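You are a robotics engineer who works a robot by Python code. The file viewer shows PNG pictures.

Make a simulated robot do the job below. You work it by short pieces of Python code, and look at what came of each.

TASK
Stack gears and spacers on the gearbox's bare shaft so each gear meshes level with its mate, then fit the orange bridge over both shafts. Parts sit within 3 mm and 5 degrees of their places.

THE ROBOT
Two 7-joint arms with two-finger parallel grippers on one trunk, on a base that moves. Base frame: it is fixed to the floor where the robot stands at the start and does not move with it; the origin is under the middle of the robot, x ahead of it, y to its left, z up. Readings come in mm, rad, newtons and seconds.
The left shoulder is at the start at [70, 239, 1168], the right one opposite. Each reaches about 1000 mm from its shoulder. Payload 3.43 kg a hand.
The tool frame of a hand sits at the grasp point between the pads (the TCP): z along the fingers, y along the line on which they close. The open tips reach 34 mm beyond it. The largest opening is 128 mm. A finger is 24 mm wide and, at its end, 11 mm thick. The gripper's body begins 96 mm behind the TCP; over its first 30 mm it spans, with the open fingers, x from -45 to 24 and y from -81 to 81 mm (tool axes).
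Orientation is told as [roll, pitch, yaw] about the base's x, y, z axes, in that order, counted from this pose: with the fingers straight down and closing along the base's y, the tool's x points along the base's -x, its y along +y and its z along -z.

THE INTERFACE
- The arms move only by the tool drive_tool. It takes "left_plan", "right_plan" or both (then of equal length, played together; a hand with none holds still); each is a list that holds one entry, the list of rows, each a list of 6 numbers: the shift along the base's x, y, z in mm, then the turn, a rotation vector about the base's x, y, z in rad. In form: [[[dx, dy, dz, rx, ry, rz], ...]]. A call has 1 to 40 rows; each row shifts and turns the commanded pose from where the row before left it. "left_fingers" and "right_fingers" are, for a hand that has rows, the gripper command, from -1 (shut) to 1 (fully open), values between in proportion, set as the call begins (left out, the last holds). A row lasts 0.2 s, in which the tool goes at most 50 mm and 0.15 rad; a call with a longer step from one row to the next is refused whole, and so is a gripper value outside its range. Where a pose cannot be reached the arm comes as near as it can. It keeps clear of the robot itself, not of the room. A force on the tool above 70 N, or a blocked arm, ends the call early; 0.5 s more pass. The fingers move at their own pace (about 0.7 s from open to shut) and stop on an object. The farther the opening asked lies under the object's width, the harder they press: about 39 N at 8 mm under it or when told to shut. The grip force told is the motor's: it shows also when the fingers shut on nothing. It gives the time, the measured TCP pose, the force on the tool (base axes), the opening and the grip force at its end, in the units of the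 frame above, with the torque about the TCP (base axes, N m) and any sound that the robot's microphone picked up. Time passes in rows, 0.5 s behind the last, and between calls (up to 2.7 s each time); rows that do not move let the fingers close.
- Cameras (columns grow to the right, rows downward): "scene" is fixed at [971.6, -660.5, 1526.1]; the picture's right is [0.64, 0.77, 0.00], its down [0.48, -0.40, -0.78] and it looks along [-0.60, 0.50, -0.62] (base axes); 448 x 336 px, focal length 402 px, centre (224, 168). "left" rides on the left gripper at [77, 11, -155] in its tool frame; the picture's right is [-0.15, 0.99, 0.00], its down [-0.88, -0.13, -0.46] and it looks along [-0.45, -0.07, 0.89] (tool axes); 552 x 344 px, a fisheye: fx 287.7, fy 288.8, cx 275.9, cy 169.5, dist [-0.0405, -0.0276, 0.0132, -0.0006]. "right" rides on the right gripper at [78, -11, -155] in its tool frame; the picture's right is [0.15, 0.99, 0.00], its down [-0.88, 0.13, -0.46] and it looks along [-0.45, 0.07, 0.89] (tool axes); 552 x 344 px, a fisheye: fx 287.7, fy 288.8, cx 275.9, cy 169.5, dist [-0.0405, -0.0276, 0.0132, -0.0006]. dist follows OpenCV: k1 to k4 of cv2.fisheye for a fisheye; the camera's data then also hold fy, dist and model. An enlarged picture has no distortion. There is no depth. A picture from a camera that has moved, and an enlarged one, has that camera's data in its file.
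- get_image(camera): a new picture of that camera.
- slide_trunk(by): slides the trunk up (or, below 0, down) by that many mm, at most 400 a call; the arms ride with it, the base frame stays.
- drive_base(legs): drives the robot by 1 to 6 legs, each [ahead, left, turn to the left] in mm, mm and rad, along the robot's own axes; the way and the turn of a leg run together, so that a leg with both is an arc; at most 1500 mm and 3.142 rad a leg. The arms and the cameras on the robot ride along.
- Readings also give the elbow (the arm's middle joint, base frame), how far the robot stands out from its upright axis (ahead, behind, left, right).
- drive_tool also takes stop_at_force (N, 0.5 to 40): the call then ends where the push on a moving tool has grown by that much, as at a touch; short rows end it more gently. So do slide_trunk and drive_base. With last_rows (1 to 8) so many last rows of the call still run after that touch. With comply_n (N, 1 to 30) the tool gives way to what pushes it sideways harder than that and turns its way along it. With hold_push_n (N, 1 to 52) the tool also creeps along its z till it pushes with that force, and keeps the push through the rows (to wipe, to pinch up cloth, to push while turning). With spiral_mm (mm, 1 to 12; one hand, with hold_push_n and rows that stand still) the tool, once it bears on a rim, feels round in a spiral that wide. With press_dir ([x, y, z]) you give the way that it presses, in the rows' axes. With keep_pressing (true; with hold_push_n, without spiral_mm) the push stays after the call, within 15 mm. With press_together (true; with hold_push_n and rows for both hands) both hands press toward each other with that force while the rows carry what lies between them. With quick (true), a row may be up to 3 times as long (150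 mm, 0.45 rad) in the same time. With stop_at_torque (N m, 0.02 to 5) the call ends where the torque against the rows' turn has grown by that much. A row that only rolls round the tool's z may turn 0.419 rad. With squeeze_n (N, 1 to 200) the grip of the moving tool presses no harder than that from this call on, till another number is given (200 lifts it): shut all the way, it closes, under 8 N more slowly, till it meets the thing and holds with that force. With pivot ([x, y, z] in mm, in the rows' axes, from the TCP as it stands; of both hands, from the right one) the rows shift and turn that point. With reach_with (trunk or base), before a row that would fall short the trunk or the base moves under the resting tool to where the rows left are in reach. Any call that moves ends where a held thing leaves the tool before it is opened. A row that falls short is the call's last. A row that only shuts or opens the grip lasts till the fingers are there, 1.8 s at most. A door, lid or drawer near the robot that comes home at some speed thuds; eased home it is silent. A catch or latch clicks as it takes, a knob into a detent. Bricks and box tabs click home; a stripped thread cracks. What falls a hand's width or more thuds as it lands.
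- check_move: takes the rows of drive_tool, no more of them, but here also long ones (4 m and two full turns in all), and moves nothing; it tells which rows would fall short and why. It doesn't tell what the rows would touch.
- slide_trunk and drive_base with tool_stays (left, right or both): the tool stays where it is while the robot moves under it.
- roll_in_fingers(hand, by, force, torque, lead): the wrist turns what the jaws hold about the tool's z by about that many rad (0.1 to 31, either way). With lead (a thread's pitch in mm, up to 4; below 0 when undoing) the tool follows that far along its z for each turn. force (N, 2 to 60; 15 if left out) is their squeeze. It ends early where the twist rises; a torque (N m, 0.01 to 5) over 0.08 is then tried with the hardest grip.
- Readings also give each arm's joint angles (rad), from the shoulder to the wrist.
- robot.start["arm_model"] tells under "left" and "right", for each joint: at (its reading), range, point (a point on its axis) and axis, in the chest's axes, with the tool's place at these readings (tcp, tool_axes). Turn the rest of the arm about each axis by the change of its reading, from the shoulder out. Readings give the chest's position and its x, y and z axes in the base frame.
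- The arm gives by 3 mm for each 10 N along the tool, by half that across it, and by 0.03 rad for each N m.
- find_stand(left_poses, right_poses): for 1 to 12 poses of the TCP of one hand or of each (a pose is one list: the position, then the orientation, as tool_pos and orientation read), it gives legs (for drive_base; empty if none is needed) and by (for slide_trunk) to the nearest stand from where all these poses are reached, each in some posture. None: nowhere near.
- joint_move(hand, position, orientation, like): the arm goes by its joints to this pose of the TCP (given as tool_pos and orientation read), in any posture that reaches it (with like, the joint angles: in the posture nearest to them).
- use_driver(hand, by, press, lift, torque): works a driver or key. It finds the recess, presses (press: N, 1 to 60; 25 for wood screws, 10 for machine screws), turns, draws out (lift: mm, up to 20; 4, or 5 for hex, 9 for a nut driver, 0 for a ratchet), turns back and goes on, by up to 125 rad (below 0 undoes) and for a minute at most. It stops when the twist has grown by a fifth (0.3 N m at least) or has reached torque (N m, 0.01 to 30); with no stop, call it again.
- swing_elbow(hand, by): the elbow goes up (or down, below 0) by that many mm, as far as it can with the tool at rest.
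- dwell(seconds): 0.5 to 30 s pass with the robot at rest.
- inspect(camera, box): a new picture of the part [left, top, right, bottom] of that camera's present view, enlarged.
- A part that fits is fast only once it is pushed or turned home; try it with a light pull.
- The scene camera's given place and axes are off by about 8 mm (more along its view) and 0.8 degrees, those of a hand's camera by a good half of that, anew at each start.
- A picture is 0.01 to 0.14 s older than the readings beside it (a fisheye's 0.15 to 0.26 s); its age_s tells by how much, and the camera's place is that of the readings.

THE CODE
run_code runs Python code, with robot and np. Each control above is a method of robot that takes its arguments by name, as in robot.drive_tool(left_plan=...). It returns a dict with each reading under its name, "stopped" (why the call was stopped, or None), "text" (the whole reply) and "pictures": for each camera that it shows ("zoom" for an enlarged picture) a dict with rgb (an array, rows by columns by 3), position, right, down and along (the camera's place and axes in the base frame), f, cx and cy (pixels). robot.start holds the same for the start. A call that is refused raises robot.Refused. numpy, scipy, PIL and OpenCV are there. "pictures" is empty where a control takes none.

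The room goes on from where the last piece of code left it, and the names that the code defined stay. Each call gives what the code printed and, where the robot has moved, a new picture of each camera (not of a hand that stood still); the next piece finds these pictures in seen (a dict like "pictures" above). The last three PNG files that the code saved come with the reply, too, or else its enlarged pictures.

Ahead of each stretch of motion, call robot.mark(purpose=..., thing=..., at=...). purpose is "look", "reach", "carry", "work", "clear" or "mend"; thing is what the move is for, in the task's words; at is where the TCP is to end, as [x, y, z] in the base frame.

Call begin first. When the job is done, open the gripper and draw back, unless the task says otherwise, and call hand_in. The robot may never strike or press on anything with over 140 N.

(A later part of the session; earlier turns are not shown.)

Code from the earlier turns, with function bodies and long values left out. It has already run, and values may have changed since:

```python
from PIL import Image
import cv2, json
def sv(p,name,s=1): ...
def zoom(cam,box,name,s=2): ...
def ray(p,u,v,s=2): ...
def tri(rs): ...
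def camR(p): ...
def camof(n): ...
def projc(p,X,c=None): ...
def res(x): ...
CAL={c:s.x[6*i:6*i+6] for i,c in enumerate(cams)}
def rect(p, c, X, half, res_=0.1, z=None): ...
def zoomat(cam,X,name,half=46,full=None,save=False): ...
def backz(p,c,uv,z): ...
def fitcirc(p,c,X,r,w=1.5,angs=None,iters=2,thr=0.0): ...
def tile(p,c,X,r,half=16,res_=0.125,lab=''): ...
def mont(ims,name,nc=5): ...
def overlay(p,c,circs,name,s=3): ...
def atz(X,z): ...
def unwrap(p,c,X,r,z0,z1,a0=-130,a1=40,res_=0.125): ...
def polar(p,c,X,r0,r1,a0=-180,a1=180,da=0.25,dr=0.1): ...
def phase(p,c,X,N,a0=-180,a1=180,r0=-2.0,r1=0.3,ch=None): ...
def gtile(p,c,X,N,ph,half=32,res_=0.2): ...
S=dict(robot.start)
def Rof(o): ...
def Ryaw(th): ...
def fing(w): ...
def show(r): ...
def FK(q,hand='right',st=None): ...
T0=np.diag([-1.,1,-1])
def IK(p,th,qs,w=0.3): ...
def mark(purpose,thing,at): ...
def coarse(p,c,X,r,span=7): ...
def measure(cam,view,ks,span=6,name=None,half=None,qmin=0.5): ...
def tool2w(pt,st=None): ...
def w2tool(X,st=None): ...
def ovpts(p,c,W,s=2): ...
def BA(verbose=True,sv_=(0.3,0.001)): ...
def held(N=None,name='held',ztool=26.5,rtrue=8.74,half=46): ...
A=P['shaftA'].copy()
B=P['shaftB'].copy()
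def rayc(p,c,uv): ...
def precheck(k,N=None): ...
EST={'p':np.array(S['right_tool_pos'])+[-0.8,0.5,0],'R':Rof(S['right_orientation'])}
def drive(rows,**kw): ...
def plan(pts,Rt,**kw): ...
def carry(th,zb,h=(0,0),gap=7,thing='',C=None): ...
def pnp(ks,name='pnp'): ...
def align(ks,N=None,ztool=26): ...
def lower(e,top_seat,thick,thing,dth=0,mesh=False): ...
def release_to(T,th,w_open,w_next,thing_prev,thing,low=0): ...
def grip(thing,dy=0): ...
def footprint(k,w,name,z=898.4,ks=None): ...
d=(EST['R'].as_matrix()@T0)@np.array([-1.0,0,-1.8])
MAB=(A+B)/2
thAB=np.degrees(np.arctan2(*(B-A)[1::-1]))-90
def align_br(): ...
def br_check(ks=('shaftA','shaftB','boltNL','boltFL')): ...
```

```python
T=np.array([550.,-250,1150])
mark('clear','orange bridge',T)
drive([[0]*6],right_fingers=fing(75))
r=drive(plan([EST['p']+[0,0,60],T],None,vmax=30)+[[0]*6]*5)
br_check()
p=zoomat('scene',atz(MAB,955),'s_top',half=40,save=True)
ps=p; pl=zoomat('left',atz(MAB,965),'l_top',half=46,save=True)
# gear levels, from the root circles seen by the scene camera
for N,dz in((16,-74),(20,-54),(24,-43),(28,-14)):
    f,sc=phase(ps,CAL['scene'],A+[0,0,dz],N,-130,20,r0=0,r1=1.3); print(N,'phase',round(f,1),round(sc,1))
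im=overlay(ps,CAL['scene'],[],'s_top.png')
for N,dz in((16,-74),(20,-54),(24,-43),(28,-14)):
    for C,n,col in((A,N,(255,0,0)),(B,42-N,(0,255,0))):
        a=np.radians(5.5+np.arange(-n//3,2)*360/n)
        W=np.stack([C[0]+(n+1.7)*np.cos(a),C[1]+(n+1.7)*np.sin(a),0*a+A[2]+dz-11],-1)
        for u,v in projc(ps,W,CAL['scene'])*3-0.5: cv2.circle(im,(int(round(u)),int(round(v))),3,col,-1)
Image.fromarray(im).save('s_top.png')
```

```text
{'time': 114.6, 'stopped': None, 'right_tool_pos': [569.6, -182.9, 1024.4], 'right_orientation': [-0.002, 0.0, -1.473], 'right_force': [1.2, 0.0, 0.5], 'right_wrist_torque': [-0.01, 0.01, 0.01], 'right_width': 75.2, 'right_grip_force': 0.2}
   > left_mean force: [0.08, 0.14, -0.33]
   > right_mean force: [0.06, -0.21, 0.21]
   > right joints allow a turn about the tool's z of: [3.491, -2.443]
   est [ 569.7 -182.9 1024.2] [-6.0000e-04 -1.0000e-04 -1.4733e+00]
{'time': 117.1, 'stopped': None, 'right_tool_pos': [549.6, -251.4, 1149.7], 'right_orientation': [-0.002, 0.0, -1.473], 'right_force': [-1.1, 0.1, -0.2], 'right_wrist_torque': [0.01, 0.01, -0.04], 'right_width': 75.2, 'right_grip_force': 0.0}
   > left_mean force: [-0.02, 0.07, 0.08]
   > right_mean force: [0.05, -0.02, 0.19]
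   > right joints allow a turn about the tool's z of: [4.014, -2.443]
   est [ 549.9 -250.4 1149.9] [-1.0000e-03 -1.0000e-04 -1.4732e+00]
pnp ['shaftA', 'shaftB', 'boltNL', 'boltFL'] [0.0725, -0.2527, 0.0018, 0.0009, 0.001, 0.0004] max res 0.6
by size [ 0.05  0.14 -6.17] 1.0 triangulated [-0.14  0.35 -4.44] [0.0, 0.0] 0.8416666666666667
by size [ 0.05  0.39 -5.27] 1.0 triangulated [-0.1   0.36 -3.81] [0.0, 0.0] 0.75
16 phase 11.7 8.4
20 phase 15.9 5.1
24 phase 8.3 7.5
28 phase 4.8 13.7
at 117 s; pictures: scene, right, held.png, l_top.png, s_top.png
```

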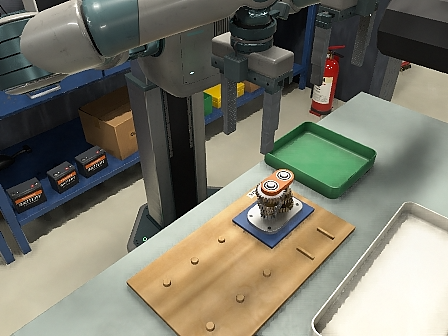

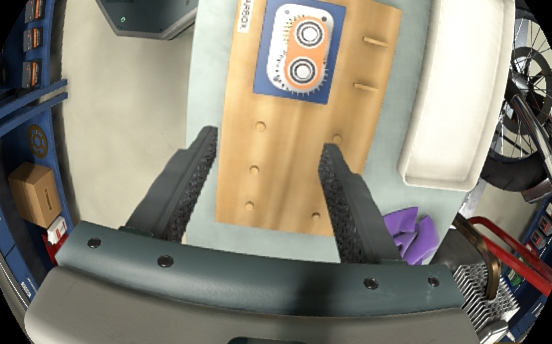

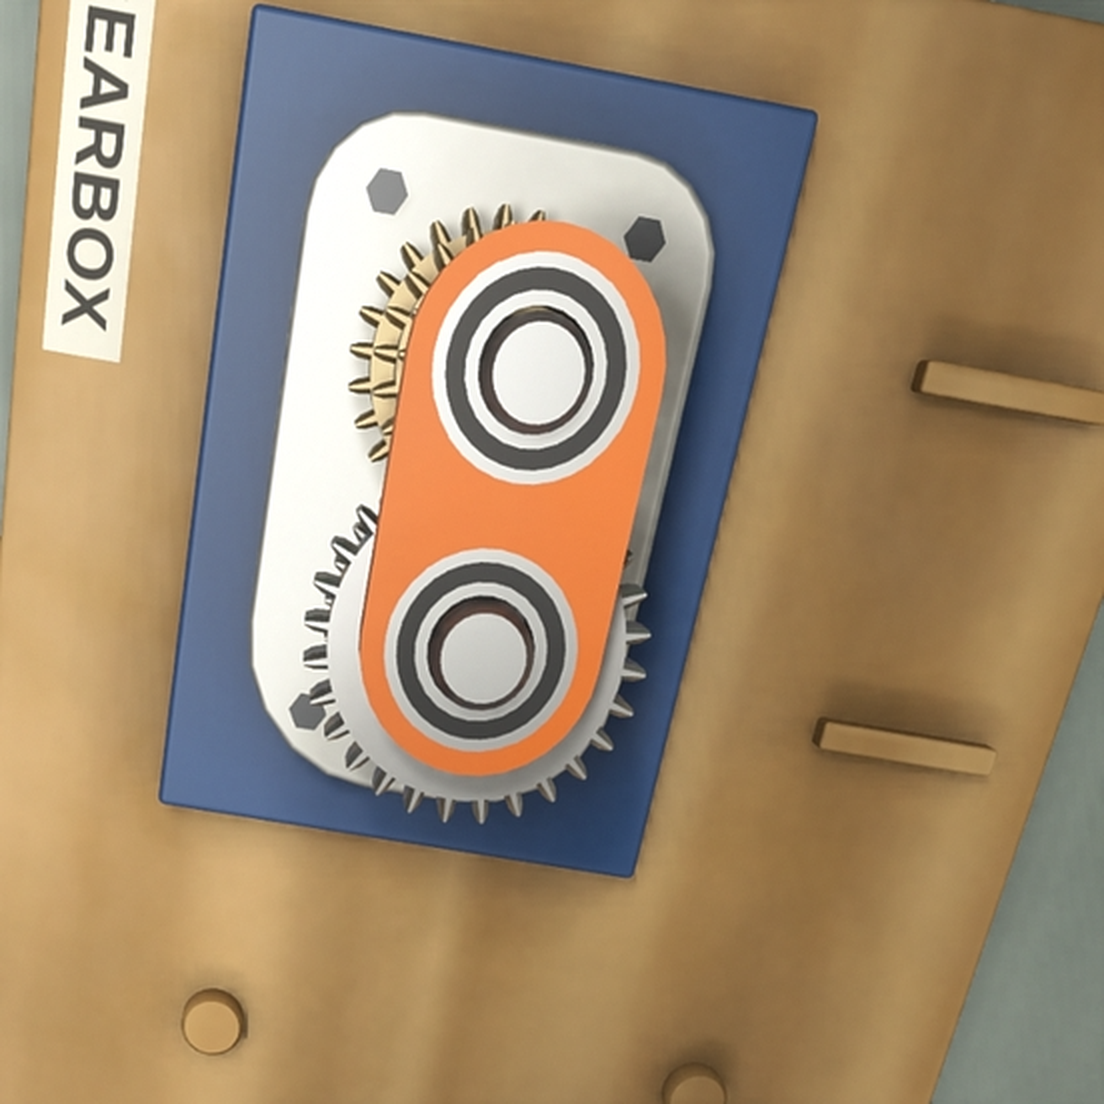

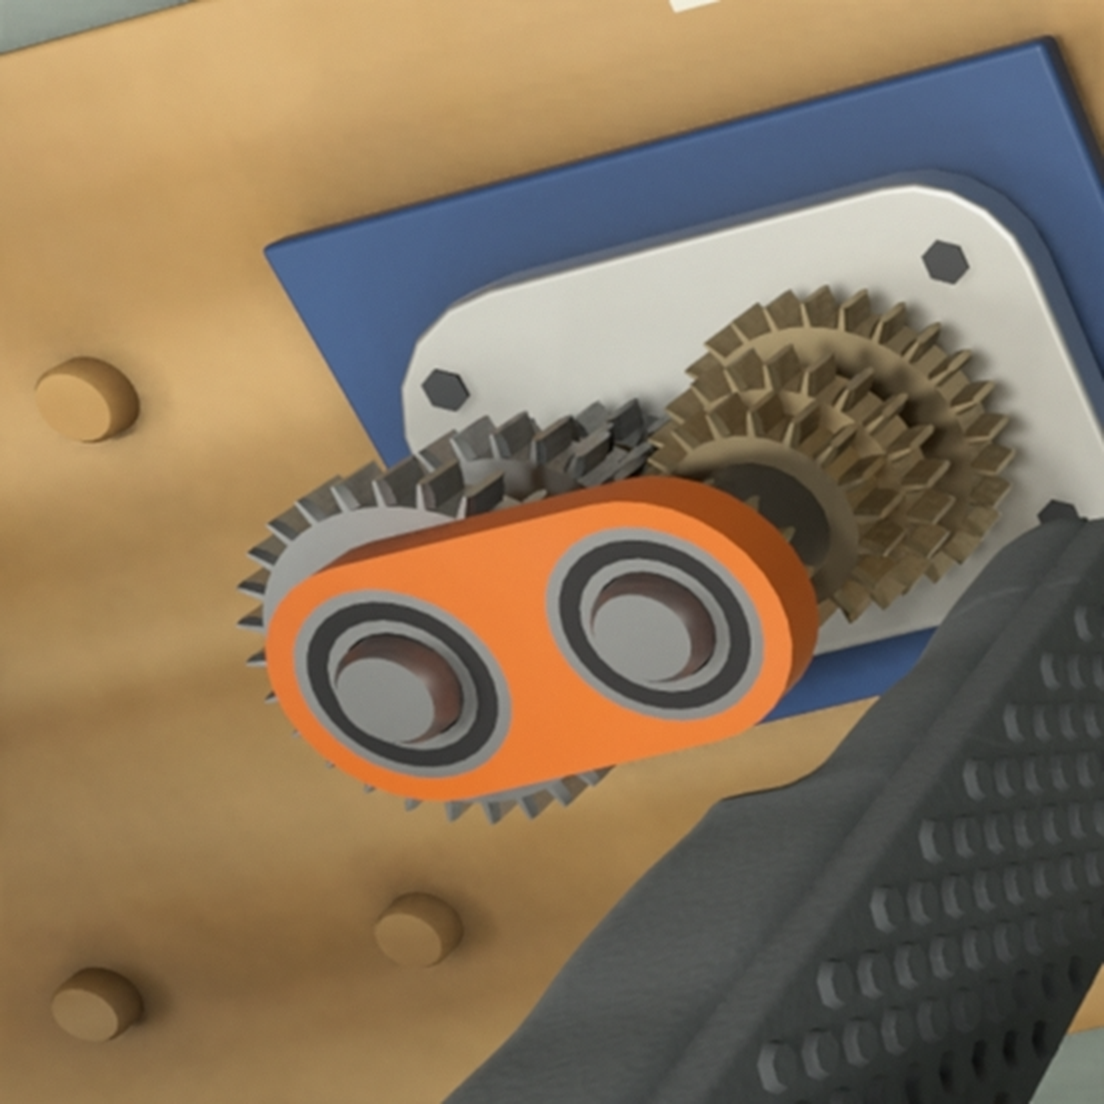

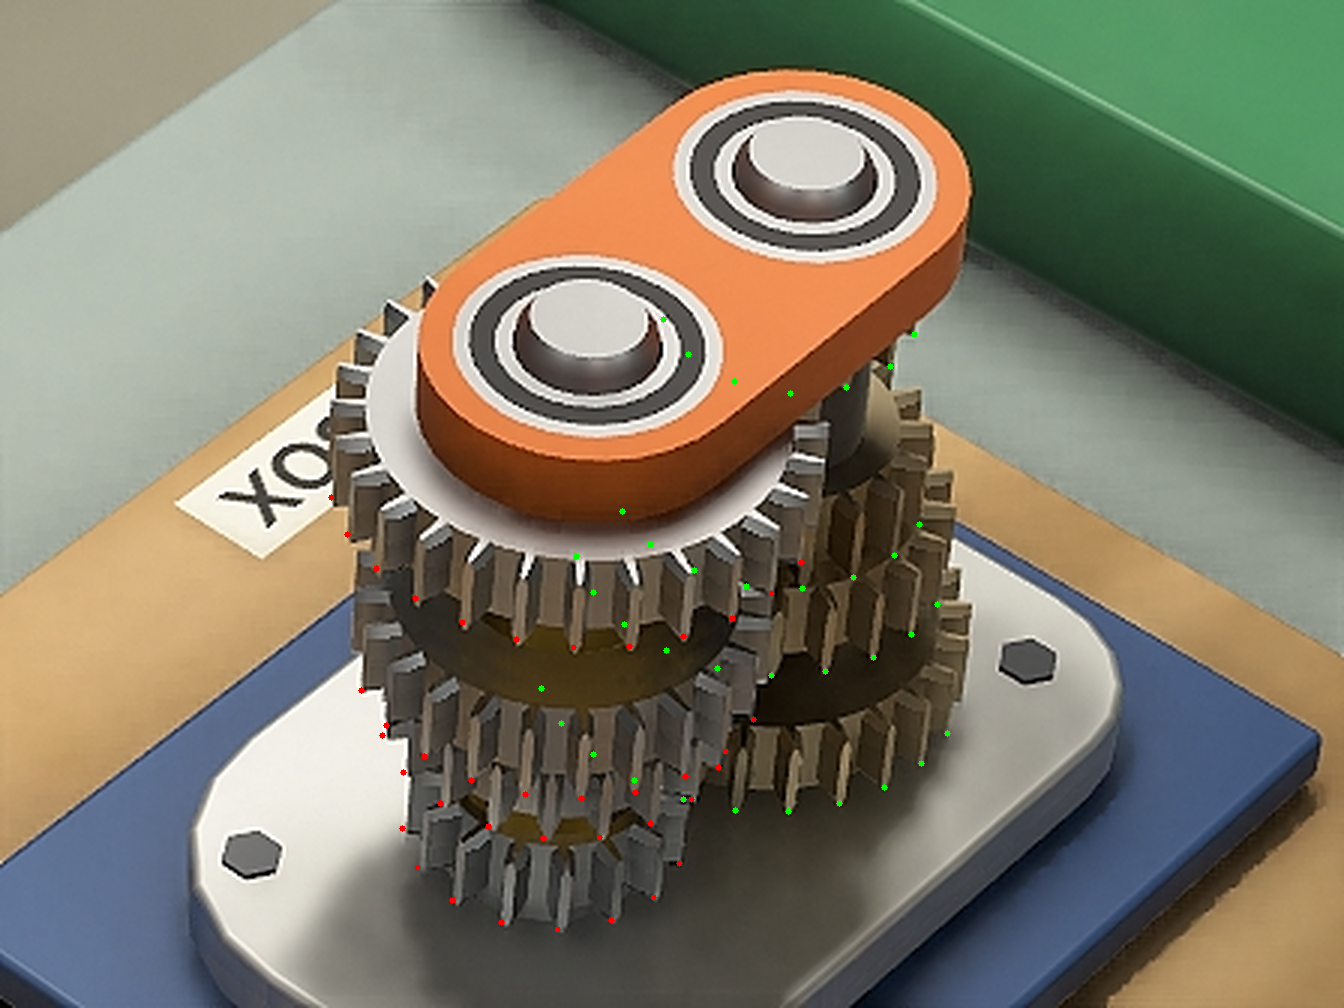

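Request:
hand_in()

```text
Handed in.
```

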